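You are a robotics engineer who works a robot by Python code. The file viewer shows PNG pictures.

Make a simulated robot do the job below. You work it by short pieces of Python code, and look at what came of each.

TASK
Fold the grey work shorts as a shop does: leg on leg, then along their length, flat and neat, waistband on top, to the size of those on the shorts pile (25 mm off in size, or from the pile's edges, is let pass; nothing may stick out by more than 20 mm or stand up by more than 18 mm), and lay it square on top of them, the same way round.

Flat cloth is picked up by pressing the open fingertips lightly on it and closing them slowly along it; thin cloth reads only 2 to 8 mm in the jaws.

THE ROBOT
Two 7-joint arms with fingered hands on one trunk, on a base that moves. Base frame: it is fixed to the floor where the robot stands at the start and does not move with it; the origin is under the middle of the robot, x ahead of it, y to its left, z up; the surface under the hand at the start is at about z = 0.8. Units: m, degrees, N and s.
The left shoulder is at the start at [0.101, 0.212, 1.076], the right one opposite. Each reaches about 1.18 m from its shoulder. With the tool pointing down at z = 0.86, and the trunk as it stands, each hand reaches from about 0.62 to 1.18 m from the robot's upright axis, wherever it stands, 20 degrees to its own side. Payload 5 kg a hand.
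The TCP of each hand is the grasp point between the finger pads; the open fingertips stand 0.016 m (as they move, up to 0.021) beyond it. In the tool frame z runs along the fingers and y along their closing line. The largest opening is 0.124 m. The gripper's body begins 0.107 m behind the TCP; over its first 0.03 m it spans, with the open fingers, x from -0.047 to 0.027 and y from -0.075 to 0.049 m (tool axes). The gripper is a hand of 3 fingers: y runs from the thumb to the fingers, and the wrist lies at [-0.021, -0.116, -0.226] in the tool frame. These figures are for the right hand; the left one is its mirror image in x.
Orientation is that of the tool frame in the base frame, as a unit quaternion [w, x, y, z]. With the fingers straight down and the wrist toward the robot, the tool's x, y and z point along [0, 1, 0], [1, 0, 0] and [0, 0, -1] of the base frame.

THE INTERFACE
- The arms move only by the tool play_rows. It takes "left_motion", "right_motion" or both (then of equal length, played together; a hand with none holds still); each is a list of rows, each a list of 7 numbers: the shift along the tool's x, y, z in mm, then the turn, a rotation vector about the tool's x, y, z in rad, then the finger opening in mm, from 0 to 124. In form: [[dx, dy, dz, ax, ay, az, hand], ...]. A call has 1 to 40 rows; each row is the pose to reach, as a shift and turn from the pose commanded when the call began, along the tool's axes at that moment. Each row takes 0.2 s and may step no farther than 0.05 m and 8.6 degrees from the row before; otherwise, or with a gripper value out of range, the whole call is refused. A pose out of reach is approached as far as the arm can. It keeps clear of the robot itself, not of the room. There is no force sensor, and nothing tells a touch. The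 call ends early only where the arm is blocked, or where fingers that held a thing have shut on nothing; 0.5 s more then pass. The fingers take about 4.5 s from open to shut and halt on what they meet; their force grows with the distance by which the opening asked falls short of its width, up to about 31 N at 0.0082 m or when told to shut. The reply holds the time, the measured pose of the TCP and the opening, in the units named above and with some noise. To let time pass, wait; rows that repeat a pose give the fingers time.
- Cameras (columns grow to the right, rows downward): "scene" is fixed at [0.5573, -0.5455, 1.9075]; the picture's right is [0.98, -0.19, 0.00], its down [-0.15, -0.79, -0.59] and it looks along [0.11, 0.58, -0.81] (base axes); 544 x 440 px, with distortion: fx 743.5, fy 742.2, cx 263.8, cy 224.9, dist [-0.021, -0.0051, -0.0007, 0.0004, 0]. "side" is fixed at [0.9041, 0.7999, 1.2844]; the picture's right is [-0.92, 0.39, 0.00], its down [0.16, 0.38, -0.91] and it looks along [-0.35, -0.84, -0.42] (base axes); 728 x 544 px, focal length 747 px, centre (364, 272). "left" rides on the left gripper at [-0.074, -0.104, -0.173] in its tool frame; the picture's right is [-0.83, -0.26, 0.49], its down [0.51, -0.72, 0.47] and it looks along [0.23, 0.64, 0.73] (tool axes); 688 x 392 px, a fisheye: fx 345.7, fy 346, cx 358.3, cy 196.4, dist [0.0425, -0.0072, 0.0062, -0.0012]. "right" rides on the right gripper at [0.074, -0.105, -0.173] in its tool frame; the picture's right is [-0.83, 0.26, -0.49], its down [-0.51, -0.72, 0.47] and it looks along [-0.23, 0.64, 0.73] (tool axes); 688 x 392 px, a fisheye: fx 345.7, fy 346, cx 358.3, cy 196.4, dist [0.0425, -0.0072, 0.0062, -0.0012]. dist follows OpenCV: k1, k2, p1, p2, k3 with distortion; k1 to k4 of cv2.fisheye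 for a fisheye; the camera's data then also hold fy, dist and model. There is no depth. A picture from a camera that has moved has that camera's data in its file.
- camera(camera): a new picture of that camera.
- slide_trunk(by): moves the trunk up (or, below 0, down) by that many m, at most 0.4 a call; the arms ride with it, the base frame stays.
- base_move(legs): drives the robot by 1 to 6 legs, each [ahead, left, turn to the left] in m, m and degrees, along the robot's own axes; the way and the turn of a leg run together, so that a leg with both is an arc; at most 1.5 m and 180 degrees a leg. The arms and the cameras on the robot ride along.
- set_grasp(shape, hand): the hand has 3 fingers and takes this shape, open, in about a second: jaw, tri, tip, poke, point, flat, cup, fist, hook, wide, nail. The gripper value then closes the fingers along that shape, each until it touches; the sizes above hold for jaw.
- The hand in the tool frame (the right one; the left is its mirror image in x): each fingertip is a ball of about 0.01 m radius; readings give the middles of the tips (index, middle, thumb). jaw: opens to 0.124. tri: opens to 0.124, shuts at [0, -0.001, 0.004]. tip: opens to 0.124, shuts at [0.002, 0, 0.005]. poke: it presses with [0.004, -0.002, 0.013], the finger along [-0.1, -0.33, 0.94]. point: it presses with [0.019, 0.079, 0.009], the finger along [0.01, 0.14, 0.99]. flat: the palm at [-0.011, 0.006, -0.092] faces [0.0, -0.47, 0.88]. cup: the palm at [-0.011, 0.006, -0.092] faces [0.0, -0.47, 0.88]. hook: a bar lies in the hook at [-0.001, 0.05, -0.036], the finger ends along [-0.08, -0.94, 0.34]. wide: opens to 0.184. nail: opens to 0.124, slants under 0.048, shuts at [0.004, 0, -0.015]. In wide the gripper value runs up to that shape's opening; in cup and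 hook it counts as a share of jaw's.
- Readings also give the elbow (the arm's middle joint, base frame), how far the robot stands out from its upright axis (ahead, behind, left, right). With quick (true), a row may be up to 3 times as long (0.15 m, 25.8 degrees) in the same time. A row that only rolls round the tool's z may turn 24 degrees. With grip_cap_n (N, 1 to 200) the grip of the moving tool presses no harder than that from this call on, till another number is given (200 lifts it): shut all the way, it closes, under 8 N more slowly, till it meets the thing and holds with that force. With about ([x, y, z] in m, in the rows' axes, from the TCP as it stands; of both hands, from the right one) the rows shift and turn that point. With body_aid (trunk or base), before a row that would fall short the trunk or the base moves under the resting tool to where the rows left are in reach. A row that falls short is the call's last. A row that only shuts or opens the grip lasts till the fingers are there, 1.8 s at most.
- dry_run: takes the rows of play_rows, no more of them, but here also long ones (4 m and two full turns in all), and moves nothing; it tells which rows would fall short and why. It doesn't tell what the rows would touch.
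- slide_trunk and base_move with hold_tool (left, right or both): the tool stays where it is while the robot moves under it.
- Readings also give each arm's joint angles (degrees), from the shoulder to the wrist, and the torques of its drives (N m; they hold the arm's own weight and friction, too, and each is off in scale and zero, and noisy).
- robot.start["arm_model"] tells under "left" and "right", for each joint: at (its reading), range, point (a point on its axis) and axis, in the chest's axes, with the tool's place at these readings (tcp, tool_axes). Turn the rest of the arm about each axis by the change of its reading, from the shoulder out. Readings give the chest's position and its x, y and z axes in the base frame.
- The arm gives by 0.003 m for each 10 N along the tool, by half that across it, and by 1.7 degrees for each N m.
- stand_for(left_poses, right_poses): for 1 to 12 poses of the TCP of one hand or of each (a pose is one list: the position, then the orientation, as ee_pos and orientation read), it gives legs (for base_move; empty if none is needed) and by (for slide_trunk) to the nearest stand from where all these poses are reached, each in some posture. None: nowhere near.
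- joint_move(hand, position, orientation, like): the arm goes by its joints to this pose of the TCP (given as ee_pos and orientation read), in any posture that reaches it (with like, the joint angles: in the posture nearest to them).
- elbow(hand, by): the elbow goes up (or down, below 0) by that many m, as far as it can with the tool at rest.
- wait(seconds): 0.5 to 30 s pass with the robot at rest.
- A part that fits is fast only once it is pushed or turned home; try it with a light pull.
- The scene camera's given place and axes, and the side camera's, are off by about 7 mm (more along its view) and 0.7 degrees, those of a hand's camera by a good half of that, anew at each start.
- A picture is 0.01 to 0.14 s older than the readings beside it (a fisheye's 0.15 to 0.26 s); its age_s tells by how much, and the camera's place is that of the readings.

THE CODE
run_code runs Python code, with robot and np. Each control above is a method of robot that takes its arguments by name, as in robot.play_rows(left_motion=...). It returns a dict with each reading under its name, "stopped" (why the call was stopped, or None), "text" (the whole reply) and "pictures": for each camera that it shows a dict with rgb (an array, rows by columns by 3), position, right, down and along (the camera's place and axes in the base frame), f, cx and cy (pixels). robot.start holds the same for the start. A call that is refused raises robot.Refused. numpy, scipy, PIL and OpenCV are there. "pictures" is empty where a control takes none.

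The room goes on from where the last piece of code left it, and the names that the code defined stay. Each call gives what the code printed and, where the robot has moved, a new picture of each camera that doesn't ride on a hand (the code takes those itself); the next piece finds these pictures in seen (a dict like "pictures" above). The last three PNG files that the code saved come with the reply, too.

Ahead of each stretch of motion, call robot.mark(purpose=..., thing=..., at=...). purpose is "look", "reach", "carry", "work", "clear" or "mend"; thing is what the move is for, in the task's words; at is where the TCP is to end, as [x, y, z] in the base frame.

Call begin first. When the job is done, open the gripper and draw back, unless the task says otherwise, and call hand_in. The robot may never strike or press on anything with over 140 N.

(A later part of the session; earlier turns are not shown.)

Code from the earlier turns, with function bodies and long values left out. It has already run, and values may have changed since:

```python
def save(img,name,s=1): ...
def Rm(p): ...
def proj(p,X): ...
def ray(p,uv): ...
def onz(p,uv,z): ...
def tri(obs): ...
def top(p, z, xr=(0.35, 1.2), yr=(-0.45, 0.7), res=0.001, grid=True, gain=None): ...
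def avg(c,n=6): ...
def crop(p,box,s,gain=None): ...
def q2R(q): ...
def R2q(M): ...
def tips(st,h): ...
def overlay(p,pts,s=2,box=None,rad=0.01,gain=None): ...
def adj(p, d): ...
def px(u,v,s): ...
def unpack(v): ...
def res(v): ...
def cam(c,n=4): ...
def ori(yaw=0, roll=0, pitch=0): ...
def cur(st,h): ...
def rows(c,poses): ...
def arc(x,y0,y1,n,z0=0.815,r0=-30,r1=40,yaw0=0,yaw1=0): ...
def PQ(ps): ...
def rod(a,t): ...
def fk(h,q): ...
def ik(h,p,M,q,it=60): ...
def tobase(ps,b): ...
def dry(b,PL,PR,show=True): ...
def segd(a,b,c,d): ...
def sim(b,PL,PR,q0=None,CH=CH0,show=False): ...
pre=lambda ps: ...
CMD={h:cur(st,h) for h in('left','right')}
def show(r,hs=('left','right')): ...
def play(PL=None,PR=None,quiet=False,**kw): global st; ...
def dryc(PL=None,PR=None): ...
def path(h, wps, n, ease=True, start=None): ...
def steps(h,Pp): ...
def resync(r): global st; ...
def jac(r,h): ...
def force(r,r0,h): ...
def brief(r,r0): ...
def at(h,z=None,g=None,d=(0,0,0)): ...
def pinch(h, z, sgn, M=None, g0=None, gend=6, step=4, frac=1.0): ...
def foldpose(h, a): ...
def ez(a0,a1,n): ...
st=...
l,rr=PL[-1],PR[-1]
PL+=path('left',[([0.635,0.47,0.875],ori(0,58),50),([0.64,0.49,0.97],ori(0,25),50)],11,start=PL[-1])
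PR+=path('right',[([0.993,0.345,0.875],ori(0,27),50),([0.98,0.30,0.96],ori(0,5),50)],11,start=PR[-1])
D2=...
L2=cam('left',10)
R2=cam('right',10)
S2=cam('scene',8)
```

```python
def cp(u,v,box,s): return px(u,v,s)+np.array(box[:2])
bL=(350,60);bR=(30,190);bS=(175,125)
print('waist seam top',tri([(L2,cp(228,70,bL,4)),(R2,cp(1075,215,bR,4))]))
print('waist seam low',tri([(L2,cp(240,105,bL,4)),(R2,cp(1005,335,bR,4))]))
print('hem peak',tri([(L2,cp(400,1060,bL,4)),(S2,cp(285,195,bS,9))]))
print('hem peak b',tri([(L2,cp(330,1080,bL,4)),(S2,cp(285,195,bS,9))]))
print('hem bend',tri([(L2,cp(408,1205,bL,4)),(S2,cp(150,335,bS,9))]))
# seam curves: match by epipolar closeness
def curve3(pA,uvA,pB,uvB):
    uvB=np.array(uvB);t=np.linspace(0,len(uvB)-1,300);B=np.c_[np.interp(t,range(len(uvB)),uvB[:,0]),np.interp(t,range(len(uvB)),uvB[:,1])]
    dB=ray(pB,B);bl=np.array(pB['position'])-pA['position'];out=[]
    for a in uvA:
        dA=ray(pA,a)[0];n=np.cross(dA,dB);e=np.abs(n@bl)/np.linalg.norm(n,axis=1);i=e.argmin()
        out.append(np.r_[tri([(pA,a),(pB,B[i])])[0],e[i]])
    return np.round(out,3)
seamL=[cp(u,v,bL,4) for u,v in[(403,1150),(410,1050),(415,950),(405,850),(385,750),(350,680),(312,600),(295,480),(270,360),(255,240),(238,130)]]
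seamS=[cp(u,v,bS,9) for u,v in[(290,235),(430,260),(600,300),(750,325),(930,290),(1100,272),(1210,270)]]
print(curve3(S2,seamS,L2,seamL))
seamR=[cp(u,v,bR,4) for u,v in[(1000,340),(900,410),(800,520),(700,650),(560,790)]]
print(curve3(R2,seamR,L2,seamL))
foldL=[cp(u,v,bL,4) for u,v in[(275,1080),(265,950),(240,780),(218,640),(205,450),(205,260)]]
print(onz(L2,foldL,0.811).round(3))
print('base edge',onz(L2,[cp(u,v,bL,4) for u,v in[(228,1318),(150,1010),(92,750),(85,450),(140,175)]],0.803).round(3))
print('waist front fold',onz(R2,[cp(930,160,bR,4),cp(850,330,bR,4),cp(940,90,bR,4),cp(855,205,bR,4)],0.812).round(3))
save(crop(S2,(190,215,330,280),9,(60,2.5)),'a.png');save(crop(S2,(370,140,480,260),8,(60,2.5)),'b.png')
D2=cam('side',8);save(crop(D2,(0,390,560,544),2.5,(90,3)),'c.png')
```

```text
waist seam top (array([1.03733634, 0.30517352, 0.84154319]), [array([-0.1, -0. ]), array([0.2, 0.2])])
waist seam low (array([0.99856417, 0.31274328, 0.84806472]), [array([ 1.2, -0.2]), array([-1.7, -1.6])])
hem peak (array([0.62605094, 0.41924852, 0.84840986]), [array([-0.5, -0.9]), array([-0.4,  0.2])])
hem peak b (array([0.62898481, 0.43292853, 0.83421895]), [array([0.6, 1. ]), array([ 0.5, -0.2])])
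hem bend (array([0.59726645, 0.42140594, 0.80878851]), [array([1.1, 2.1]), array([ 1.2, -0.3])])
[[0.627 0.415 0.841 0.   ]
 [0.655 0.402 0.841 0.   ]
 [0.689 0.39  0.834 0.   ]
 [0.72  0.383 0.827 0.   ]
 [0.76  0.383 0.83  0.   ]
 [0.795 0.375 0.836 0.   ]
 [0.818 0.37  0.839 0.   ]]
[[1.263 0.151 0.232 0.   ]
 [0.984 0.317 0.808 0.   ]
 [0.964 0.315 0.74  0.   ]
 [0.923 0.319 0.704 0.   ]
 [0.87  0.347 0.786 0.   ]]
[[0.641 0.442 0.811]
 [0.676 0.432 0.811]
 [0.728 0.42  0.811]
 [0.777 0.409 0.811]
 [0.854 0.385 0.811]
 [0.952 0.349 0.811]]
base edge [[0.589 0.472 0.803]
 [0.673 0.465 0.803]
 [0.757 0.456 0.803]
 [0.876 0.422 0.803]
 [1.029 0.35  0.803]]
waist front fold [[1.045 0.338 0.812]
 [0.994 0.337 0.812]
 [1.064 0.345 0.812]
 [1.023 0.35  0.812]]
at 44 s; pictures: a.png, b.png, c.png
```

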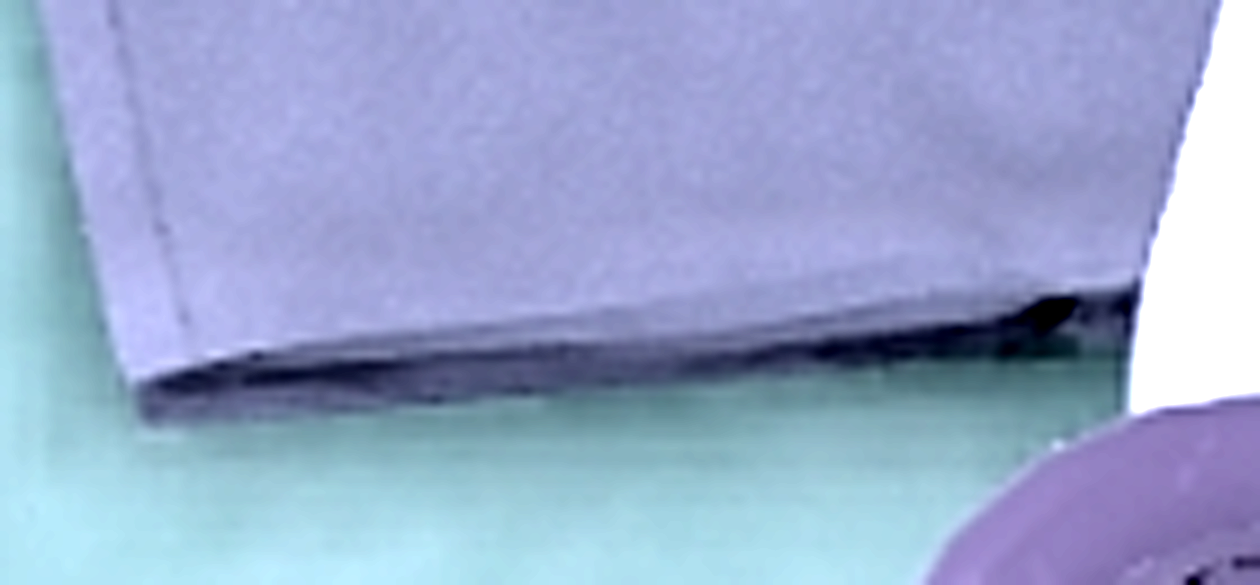

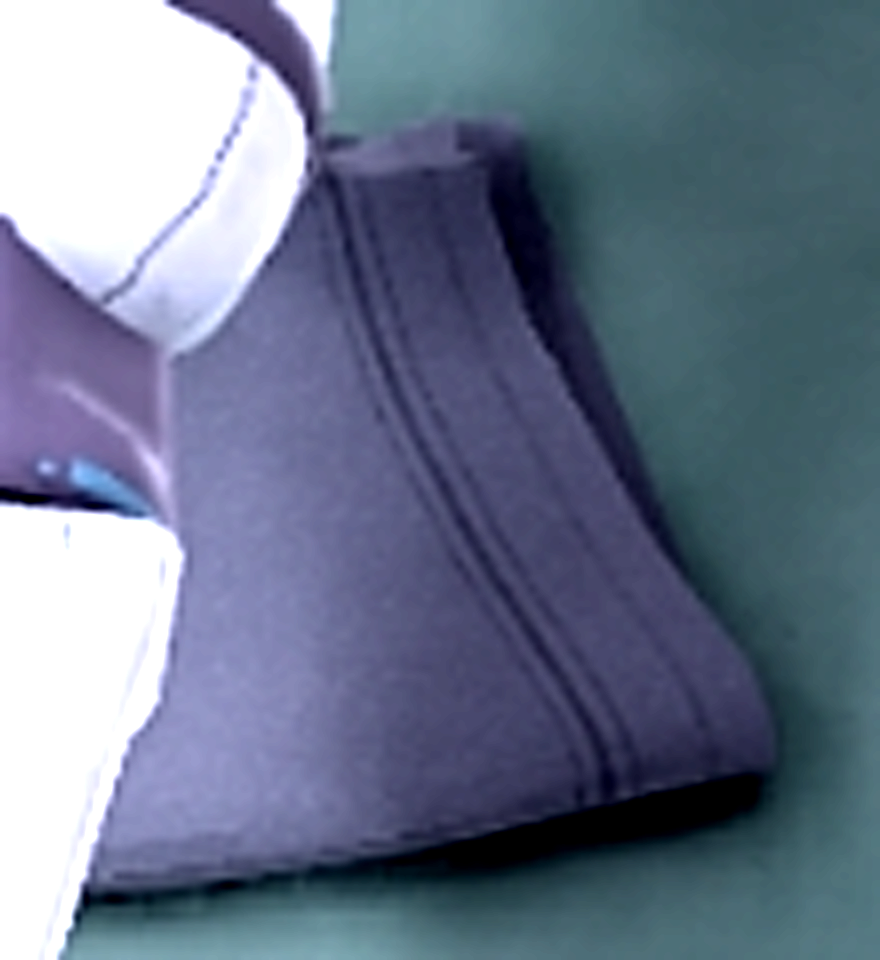

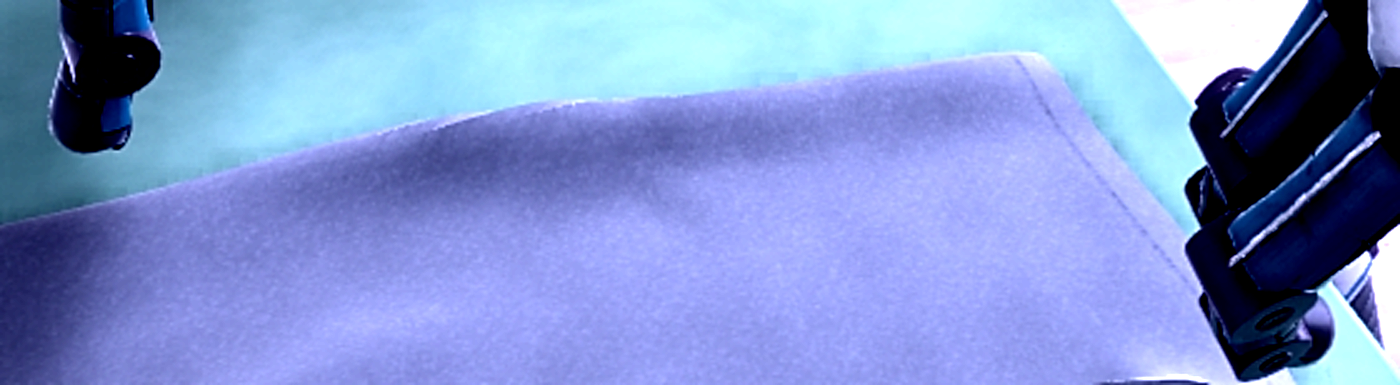

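```python
gL=np.array([0.665,0.400,0.833]);gR=np.array([1.015,0.311,0.837])
oL_=ori(-100);oR_=ori(70)
PL=path('left',[(gL+[0,0.02,0.09],ori(-70,8),50),(gL+[0,0,0.03],oL_,50)],18)
PR=path('right',[(gR+[-0.005,0,0.08],ori(45),50),(gR+[0,0,0.03],oR_,50)],18)
print(steps('left',PL),steps('right',PR))
tL=PL[::3]+[(gL,oL_,50),([0.673,0.30,1.0],ori(-95,0,10),0),([0.673,0.195,1.095],ori(-92,0,15),0),([0.673,0.32,0.96],ori(-92,0,30),0),([0.673,0.45,0.825],ori(-92,0,38),0),([0.673,0.49,0.83],ori(-92,0,38),0)]
tR=PR[::3]+[(gR,oR_,50),([1.03,0.25,0.92],oR_,0),([1.04,0.18,0.975],oR_,0),([1.04,0.26,0.91],ori(70,0,-5),0),([1.04,0.335,0.83],ori(70,0,-10),0),([1.04,0.365,0.83],ori(70,0,-5),0)]
ok=dryc(tL,tR)
print(sim((0.076,-0.051,22.1),tL,tR,show=True))
```

```text
(np.float64(0.012), np.float64(7.6)) (np.float64(0.009), np.float64(5.2))
dry: right hand would fall short: row 6, 7, 8, 9, 10, 11, 12 (row 6: joint 7 at its end (1 is at the shoulder); short by 0.021 m and 9.0 degrees; another posture of the arm reaches the last pose; with body_aid the robot looks for a place from which the rows are in reach)
0 L e0.000 m39 j4 [0.11 0.66 1.03] R e0.000 m31 j1 [ 0.71 -0.12  1.17] d 0.26
1 L e0.000 m42 j4 [0.15 0.65 1.01] R e0.000 m32 j1 [ 0.72 -0.14  1.16] d 0.25
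2 L e0.000 m35 j6 [0.2  0.64 1.  ] R e0.000 m35 j1 [ 0.72 -0.15  1.14] d 0.24
3 L e0.000 m29 j6 [0.24 0.63 1.01] R e0.000 m23 j7 [ 0.73 -0.17  1.12] d 0.24
4 L e0.000 m25 j6 [0.27 0.63 1.02] R e0.004 m2 j7 [ 0.73 -0.17  1.09] d 0.26
5 L e0.000 m23 j6 [0.28 0.62 1.02] R e0.098 m2 j7 [ 0.73 -0.16  1.07] d 0.29
6 L e0.000 m24 j6 [0.28 0.62 1.  ] R e0.140 m2 j7 [ 0.72 -0.15  1.04] d 0.30
7 L e0.000 m22 j6 [0.33 0.6  1.02] R e0.147 m2 j7 [ 0.73 -0.19  1.07] d 0.28
8 L e0.000 m25 j6 [0.39 0.55 1.03] R e0.157 m2 j7 [ 0.73 -0.24  1.08] d 0.28
9 L e0.000 m22 j6 [0.31 0.58 0.91] R e0.165 m2 j7 [ 0.72 -0.15  1.08] d 0.31
10 L e0.000 m11 j6 [0.28 0.58 0.87] R e0.242 m2 j7 [0.67 0.02 1.07] d 0.35
11 L e0.000 m7 j6 [0.28 0.58 0.89] R e0.242 m2 j7 [0.67 0.02 1.07] d 0.36
Lerr 0.000 Lmarg 7 Rerr 0.242 Rmarg 2 dist 0.24
at 44 s; pictures: scene, side
```

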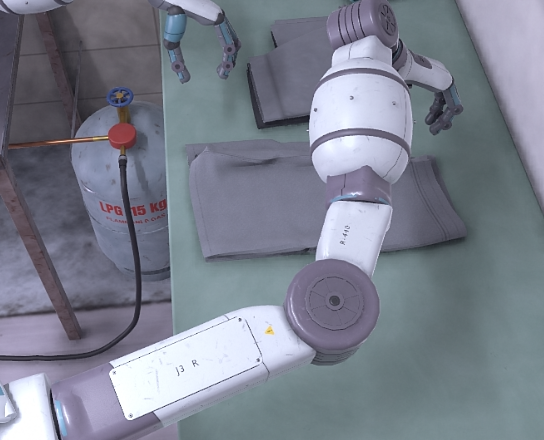

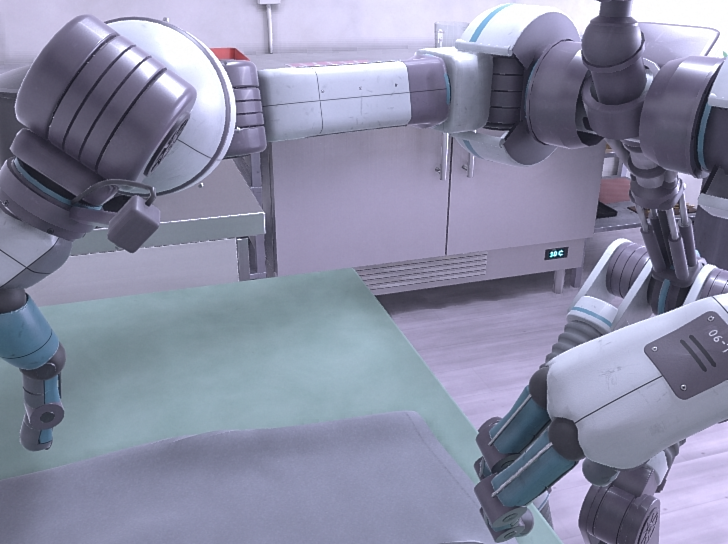

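```python
def seqR(yaw,roll,pit=0):
    o=ori(yaw,roll,pit)
    return [(gR+[0,0,0.08],ori(yaw*0.6,roll*0.6,pit),50),(gR,o,50),([1.03,0.25,0.92],o,0),([1.04,0.18,0.975],o,0),([1.04,0.26,0.91],o,0),([1.04,0.335,0.83],o,0),([1.04,0.36,0.83],o,0)]
for roll in(-25,-12,0,12,25):
    for yaw in(40,50,60,70):
        t=robot.dry_run(right_motion=rows(CMD['right'],seqR(yaw,roll)))['text'].split('\n')[0]
        print(roll,yaw,t[:125])
```

```text
-25 40 every row is in reach
-25 50 right hand would fall short: row 2, 3, 4, 5, 6, 7 (row 2: joint 7 at its end (1 is at the shoulder); short by 0.008 m and 2.0
-25 60 right hand would fall short: row 2, 3, 4, 5, 6, 7 (row 2: joint 7 at its end (1 is at the shoulder); short by 0.036 m and 12.
-25 70 right hand would fall short: row 2, 3, 4, 5, 6, 7 (row 2: joint 7 at its end (1 is at the shoulder); short by 0.056 m and 21.
-12 40 every row is in reach
-12 50 right hand would fall short: row 4, 5, 6, 7 (row 4: joint 7 at its end (1 is at the shoulder); short by 0.064 m and 0.0 degre
-12 60 right hand would fall short: row 2, 3, 4, 5, 6, 7 (row 2: joint 7 at its end (1 is at the shoulder); short by 0.027 m and 8.0
-12 70 right hand would fall short: row 2, 3, 4, 5, 6, 7 (row 2: joint 7 at its end (1 is at the shoulder); short by 0.05 m and 18.0
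0 40 every row is in reach
0 50 every row is in reach
0 60 right hand would fall short: row 2, 3, 4, 5, 6, 7 (row 2: joint 7 at its end (1 is at the shoulder); short by 0.014 m and 4.0
0 70 right hand would fall short: row 2, 3, 4, 5, 6, 7 (row 2: joint 7 at its end (1 is at the shoulder); short by 0.041 m and 14.
12 40 every row is in reach
12 50 every row is in reach
12 60 right hand would fall short: row 3, 4, 5, 6, 7 (row 3: joint 7 at its end (1 is at the shoulder); short by 0.032 m and 0.0 de
12 70 right hand would fall short: row 2, 3, 4, 5, 6, 7 (row 2: joint 7 at its end (1 is at the shoulder); short by 0.026 m and 9.0
25 40 every row is in reach
25 50 every row is in reach
25 60 every row is in reach
25 70 right hand would fall short: row 3, 4, 5, 6, 7 (row 3: joint 7 at its end (1 is at the shoulder); short by 0.054 m and 0.0 de
at 44 s; pictures: scene, side
```

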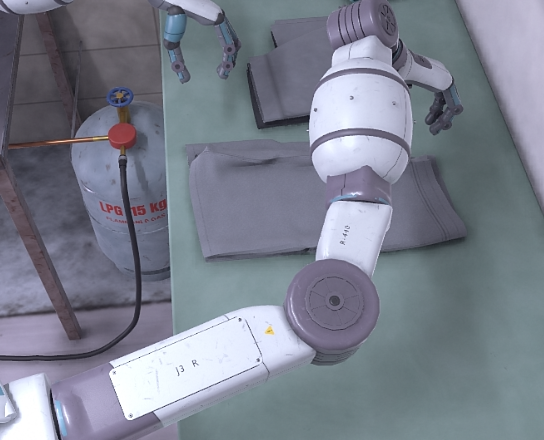

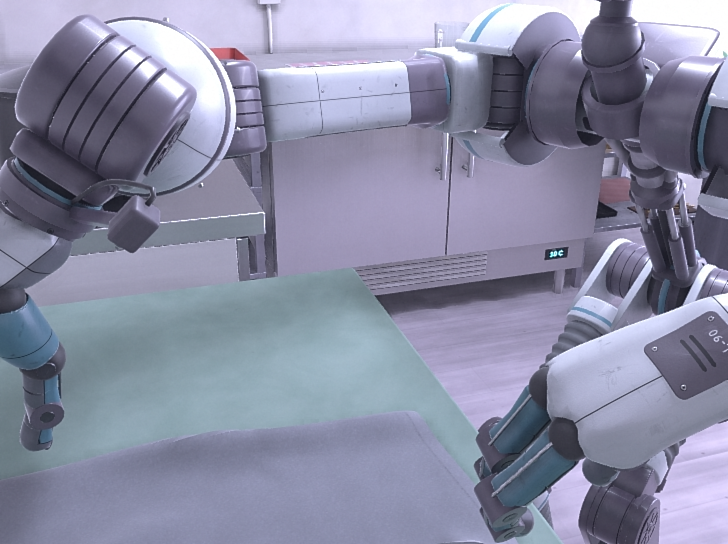

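```python
oR_=ori(58,22)
PL=path('left',[(gL+[0,0.02,0.09],ori(-70,8),50),(gL+[0,0,0.03],oL_,50)],18)
PR=path('right',[(gR+[-0.005,0,0.08],ori(38,16),50),(gR+[0,0,0.03],oR_,50)],18)
print(steps('left',PL),steps('right',PR))
if dryc(PL,PR):
    robot.mark(purpose='mend',thing="grey work shorts: take the curled side seam of the top leg",at=[float(a) for a in gL])
    La,Ra=L2,R2
    r=play(PL,PR)
    S2,D2,L2,R2=[cam(c,6) for c in('scene','side','left','right')]
    save(crop(L2,(200,60,600,392),3.2,(30,2)),'a.png');save(crop(R2,(100,60,500,392),3.2,(30,2)),'b.png');save(S2['rgb'],'c.png',2.5)
```

```text
(np.float64(0.012), np.float64(7.6)) (np.float64(0.009), np.float64(4.5))
dry: every row is in reach
t 48.0 stopped None base [0.0759, -0.0513, 22.1] chest [0.1546, -0.0166, 1.0873]
left [0.6649 0.3996 0.8639] err mm [-0.1 -0.4  0.9] deg [ 0.2 -0.1 -0.3] open 0.0476 elbow [0.287, 0.6162, 0.9921]
   tips [[-0.0094, 0.0352, 0.005], [0.0161, 0.035, 0.0056], [0.0004, -0.0358, 0.0035]] q [110.5, 46.7, -64.4, 91.3, 115.5, -95.7, -75.0] tau [40.04, 7.19, 19.08, 0.98, 1.21, 0.09, -0.18]
right [1.0152 0.3104 0.8677] err mm [ 0.2 -0.6  0.7] deg [ 0.3  0.2 -0. ] open 0.0485 elbow [0.7252, -0.16, 1.046]
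   tips [[0.0077, 0.0351, 0.0045], [-0.0154, 0.0348, 0.0056], [-0.0008, -0.0354, 0.0041]] q [122.4, 20.5, -81.2, 70.6, -124.8, 63.6, -168.4] tau [63.6, 3.47, 16.21, 2.18, -0.47, -0.2, -0.04]
at 48 s; pictures: scene, side, a.png, b.png, c.png
```

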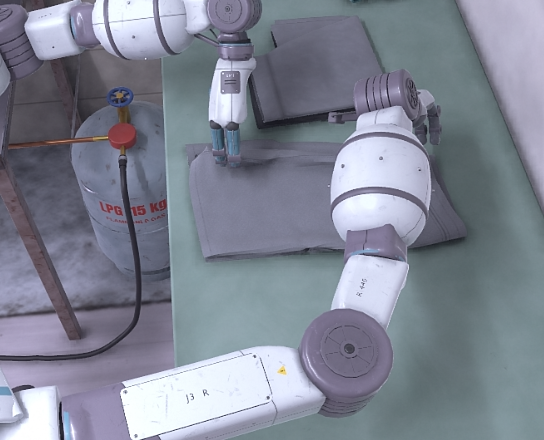

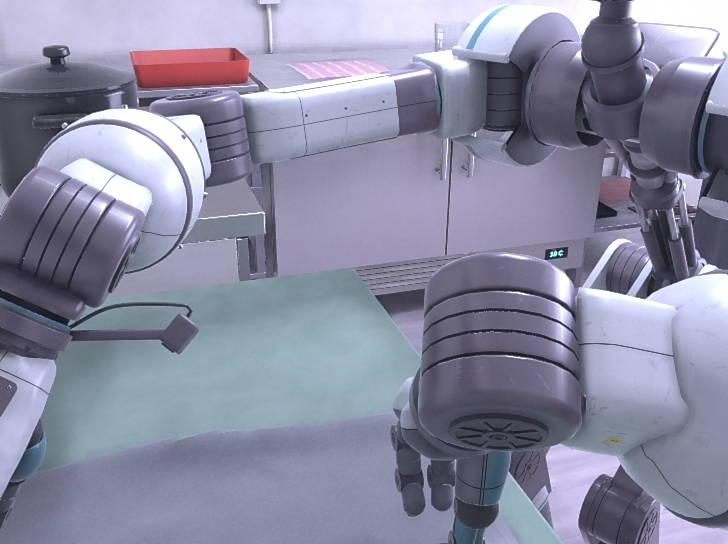

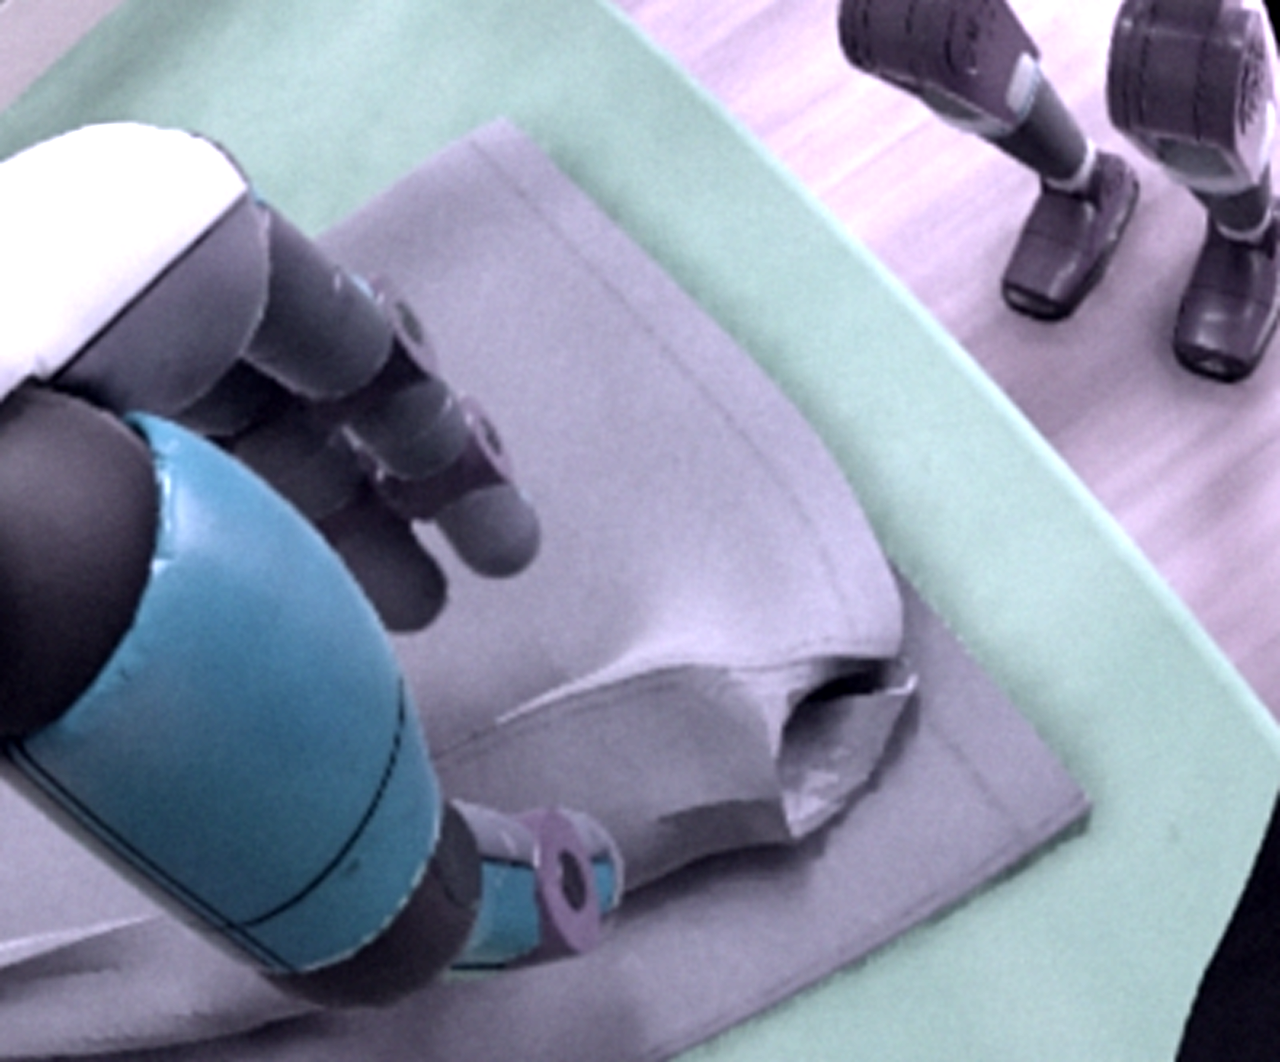

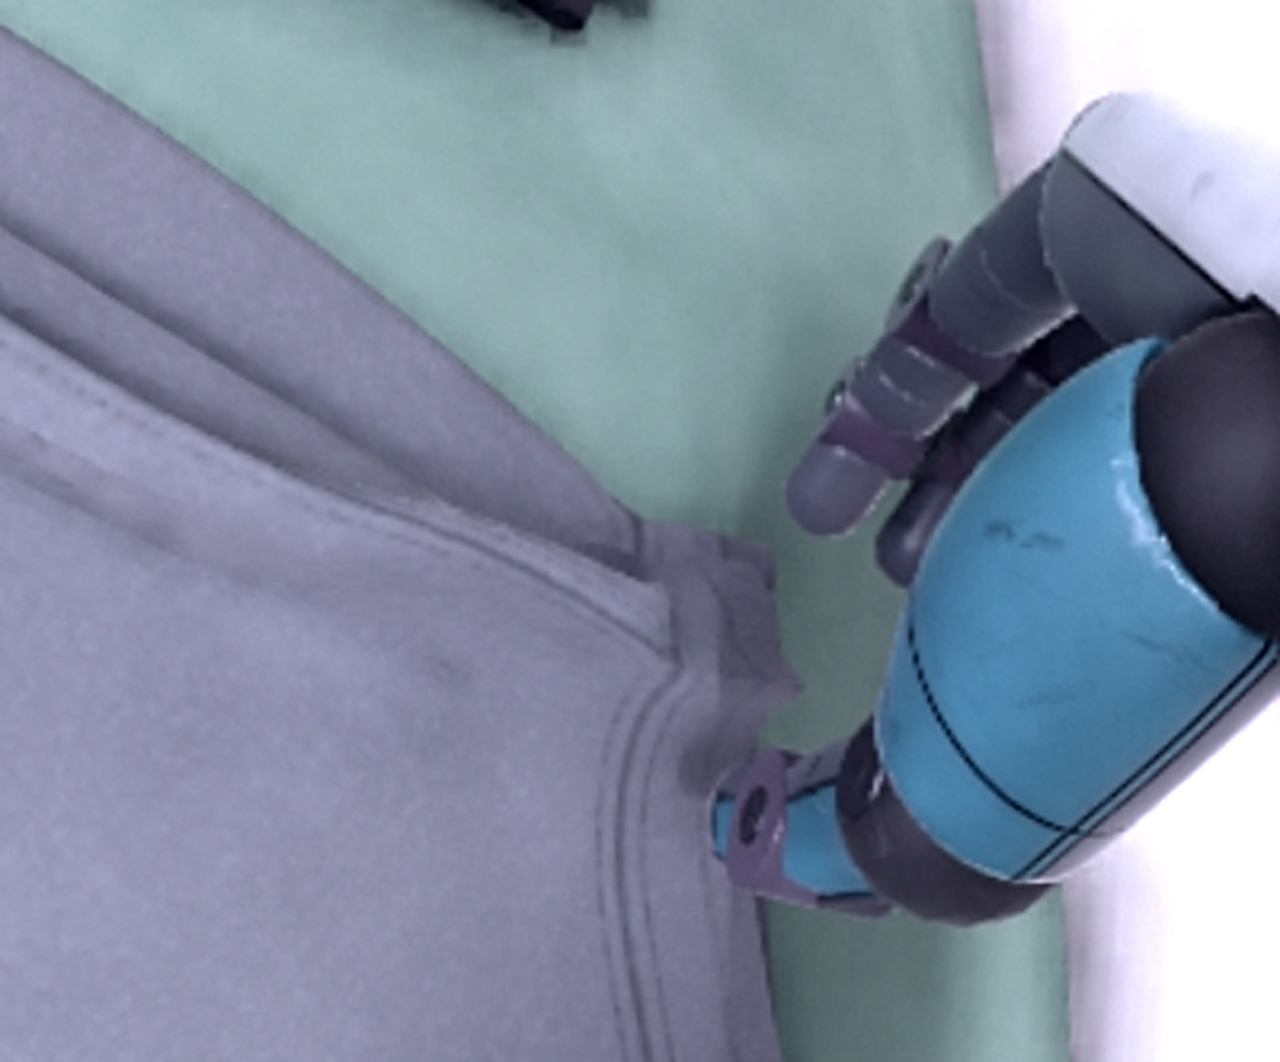

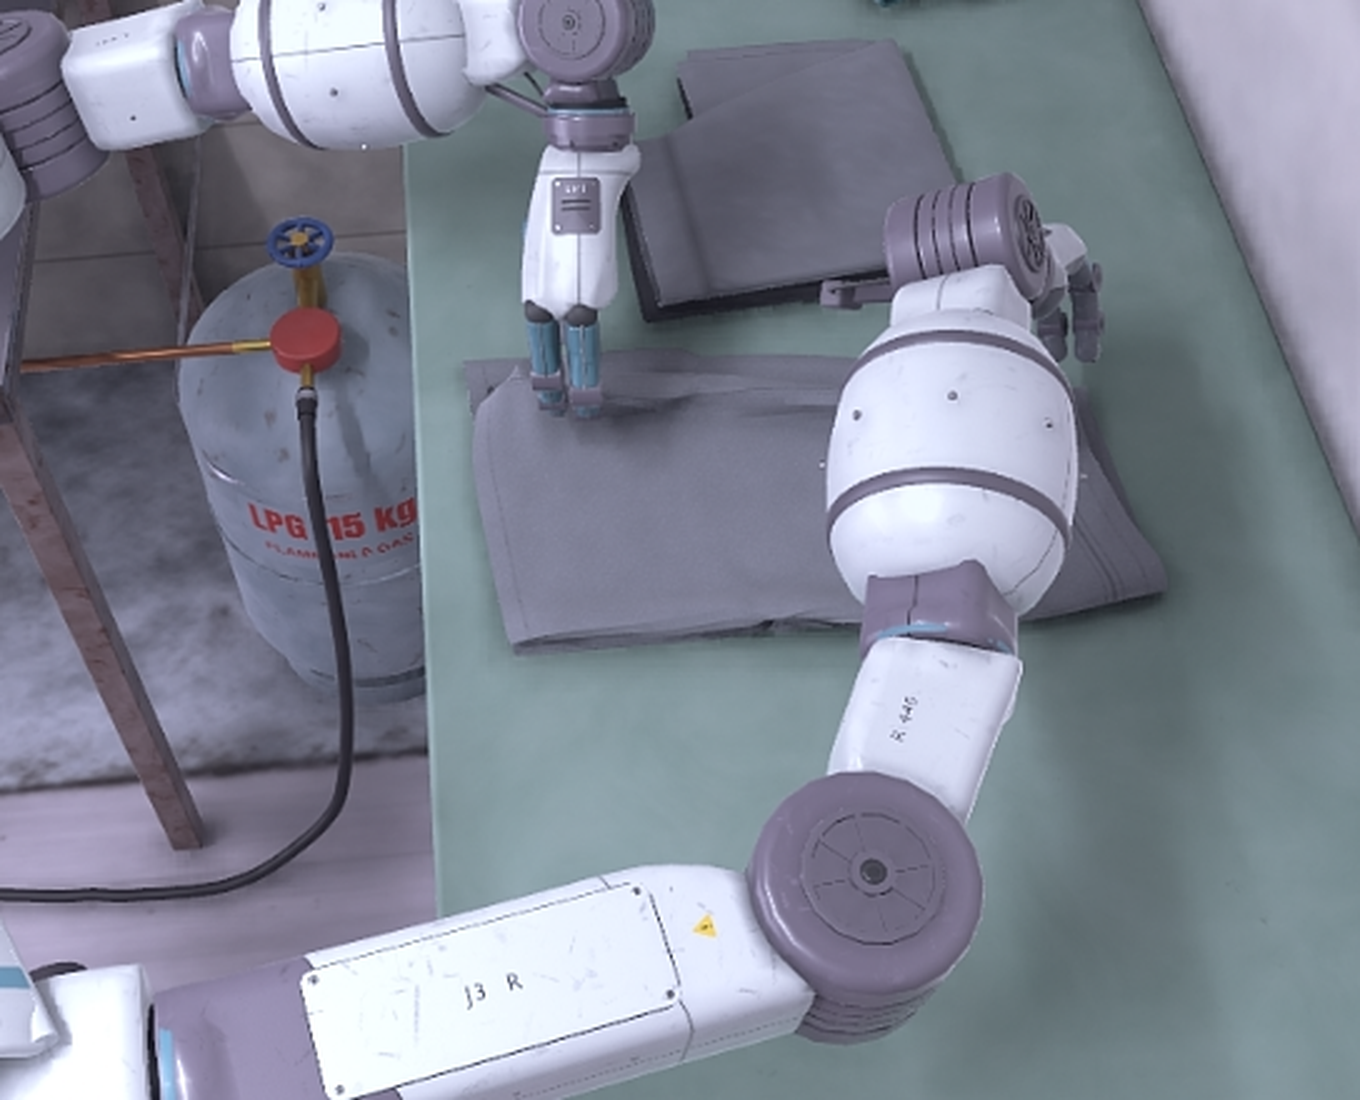

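```python
bL2=(200,60);bR2=(100,60)
for n,a,b in[('seam end',(408,1205),(895,655)),('peak',(402,1060),(740,670)),('mid',(330,1080),(780,760)),('fold corner',(275,1088),(795,838)),('base corner',(228,1318),(1092,800))]:
    print(n,tri([(La,cp(*a,bL,4)),(L2,cp(*b,bL2,3.2))]))
sL2=[cp(u,v,bL2,3.2) for u,v in[(895,655),(820,660),(740,668),(680,665),(600,688),(500,722),(440,765)]]
print(curve3(S2,seamS[:4],L2,sL2))
print(curve3(L2,sL2,La,seamL))
print('waist top',tri([(Ra,cp(1075,215,bR,4)),(R2,cp(803,686,bR2,3.2)),(La,cp(228,70,bL,4))]))
print('waist low',tri([(Ra,cp(1005,335,bR,4)),(R2,cp(678,665,bR2,3.2))]))
for h,p in(('left',L2),('right',R2)): print(tips(st,h).round(3))
```

```text
seam end (array([0.60089042, 0.42007178, 0.80258613]), [array([ 0.1, -0.3]), array([0.4, 0.1])])
peak (array([0.6271394 , 0.41664414, 0.83945602]), [array([-0.1,  0.2]), array([-0.4, -0. ])])
mid (array([0.63195385, 0.4318074 , 0.82734663]), [array([-0. ,  0.1]), array([-0.1, -0. ])])
fold corner (array([0.63988454, 0.44186974, 0.81064101]), [array([ 0.3, -0.6]), array([1. , 0.2])])
base corner (array([0.58865524, 0.47174915, 0.80418423]), [array([ 0.1, -0.1]), array([0.2, 0.1])])
[[0.627 0.416 0.839 0.   ]
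 [0.655 0.401 0.842 0.   ]
 [0.689 0.39  0.835 0.   ]
 [0.71  0.382 0.822 0.023]]
[[0.605 0.428 0.835 0.01 ]
 [0.614 0.419 0.825 0.   ]
 [0.627 0.414 0.834 0.   ]
 [0.635 0.412 0.847 0.   ]
 [0.651 0.404 0.845 0.   ]
 [0.672 0.398 0.847 0.   ]
 [0.693 0.389 0.834 0.   ]]
waist top (array([1.03644646, 0.30581279, 0.84277581]), [array([-0.2,  0.2]), array([-0.5,  0.6]), array([-0.3, -0.3])])
waist low (array([0.99955568, 0.31003306, 0.84397179]), [array([-0.4,  0.1]), array([0.5, 0.4])])
[[0.649 0.367 0.859]
 [0.674 0.362 0.858]
 [0.672 0.435 0.861]]
[[1.029 0.343 0.861]
 [1.048 0.331 0.868]
 [0.998 0.279 0.864]]
at 48 s; pictures: none, as the robot has not moved
```

```python
gL=np.array([0.662,0.402,0.833]);gR=np.array([1.015,0.312,0.835])
PL=path('left',[(gL,oL_,42)],5);PR=path('right',[(gR,oR_,42)],5)
for g in (36,30,24,18,12,6,0,0,0):
    PL.append((gL,oL_,g));PR.append((gR,oR_,g))
r=play(PL,PR)
S2,D2,L2,R2=[cam(c,6) for c in('scene','side','left','right')]
save(crop(L2,(200,100,600,392),3.2,(30,2)),'a.png');save(crop(R2,(100,100,500,392),3.2,(30,2)),'b.png')
```

```text
t 52.5 stopped None base [0.0759, -0.0513, 22.1] chest [0.1545, -0.0164, 1.0873]
left [0.6618 0.4015 0.8335] err mm [-0.2 -0.5  0.5] deg [0.  0.1 0. ] open 0.0064 elbow [0.28, 0.6161, 0.978]
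   tips [[-0.0106, 0.0107, 0.0037], [0.0151, 0.0095, 0.0024], [-0.0016, -0.0052, -0.0002]] q [108.0, 47.1, -64.5, 91.5, 114.1, -94.3, -76.3] tau [40.37, 8.06, 19.22, 1.85, 1.18, 0.01, -0.17]
right [1.0149 0.3118 0.8354] err mm [-0.1 -0.2  0.4] deg [ 0.3  0.2 -0. ] open 0.0062 elbow [0.724, -0.159, 1.0309]
   tips [[0.0046, 0.0118, 0.0035], [-0.0157, 0.0095, 0.0021], [-0.0016, -0.0057, 0.0005]] q [120.6, 20.3, -82.2, 70.3, -126.3, 61.7, -167.4] tau [63.97, 3.84, 16.12, 1.91, -0.7, -0.3, 0.0]
at 52 s; pictures: scene, side, a.png, b.png
```

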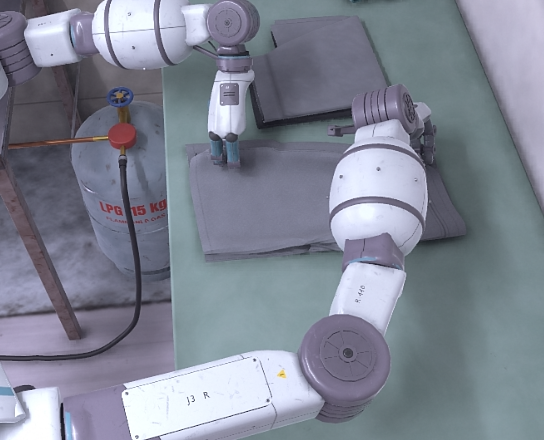

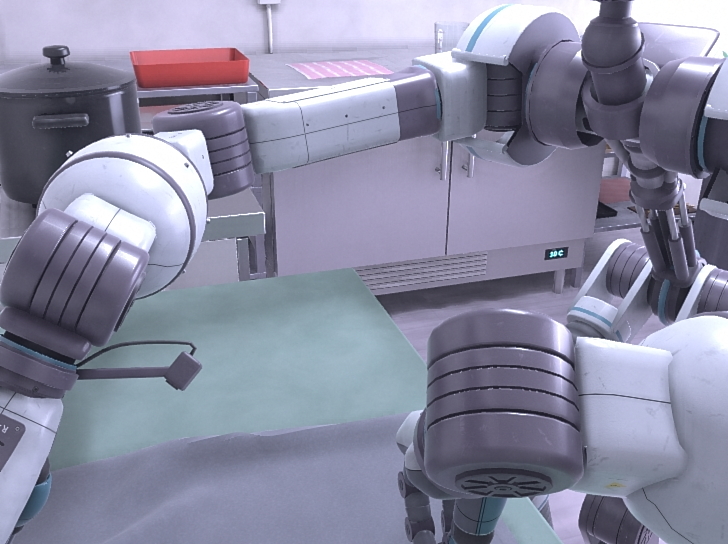

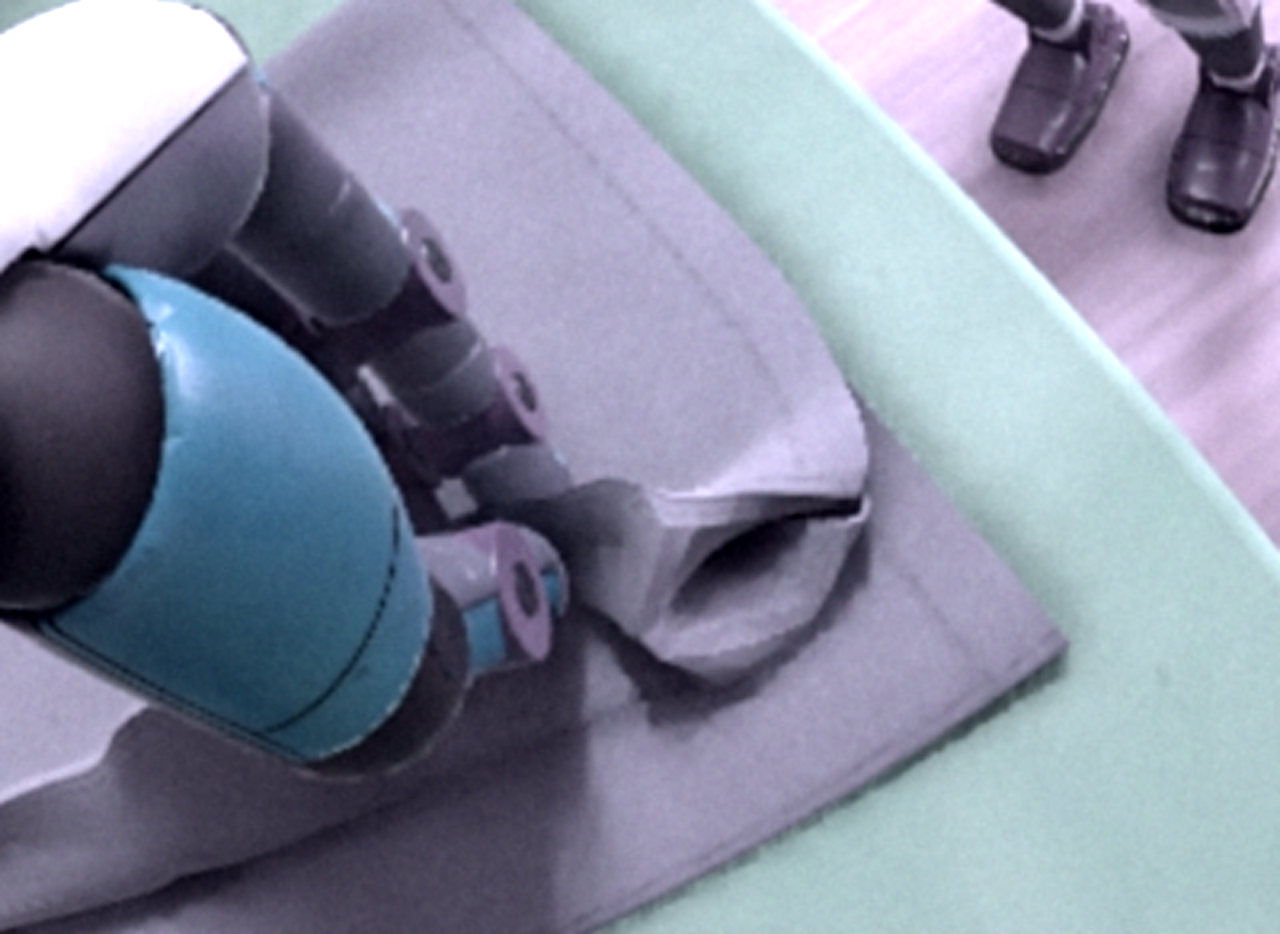

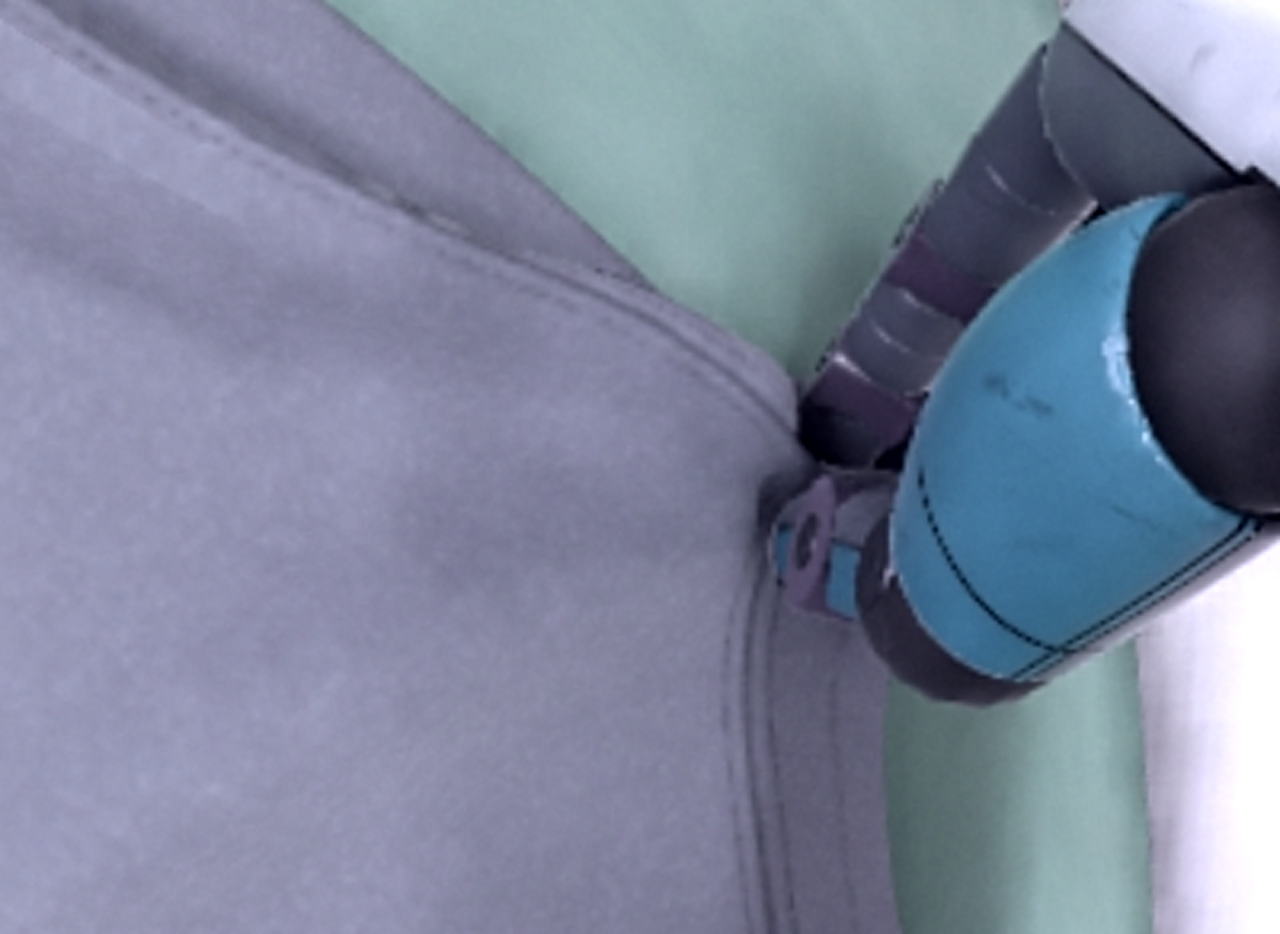

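```python
PL=path('left',[([0.664,0.385,0.87],ori(-100,0,2),0),([0.668,0.30,0.975],ori(-98,0,6),0),([0.671,0.20,1.088],ori(-96,0,12),0)],16)
PR=path('right',[([1.022,0.30,0.86],oR_,0),([1.034,0.25,0.918],oR_,0),([1.04,0.19,0.97],oR_,0)],16)
print(steps('left',PL),steps('right',PR))
if dryc(PL,PR):
    robot.mark(purpose='mend',thing="grey work shorts: lift the top leg by its seam so that it hangs even",at=[0.671,0.20,1.088])
    r=play(PL,PR)
    S2,D2,L2,R2=[cam(c,6) for c in('scene','side','left','right')]
    save(np.vstack([L2['rgb'],R2['rgb']]),'a.png',1.7);save(D2['rgb'],'b.png',2);save(S2['rgb'],'c.png',2.5)
```

```text
(np.float64(0.028), np.float64(1.1)) (np.float64(0.016), np.float64(0.0))
dry: every row is in reach
t 56.2 stopped None base [0.0758, -0.0513, 22.1] chest [0.1547, -0.0167, 1.0882]
left [0.671  0.1991 1.0882] err mm [ 0.  -0.9  0.2] deg [ 0.2  0.2 -0.5] open 0.0002 elbow [0.3861, 0.564, 1.0671]
   tips [[-0.0113, 0.0091, 0.0048], [0.0163, 0.008, 0.0037], [-0.0003, -0.0052, 0.0008]] q [122.8, 33.8, -58.3, 94.9, 129.0, -89.0, -47.6] tau [42.5, 3.82, 18.89, -0.65, 1.56, 0.84, -0.13]
right [1.0399 0.1898 0.9703] err mm [-0.1 -0.2  0.3] deg [ 0.3  0.3 -0.1] open 0.0048 elbow [0.72, -0.2649, 1.1451]
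   tips [[0.0046, 0.0118, 0.0035], [-0.0139, 0.0092, 0.0014], [-0.0016, -0.0052, 0.0014]] q [136.2, 32.9, -91.9, 77.8, -109.0, 61.1, -172.5] tau [61.24, 3.03, 17.87, -1.53, -0.64, -0.3, -0.12]
at 59 s; pictures: scene, side, a.png, b.png, c.png
```

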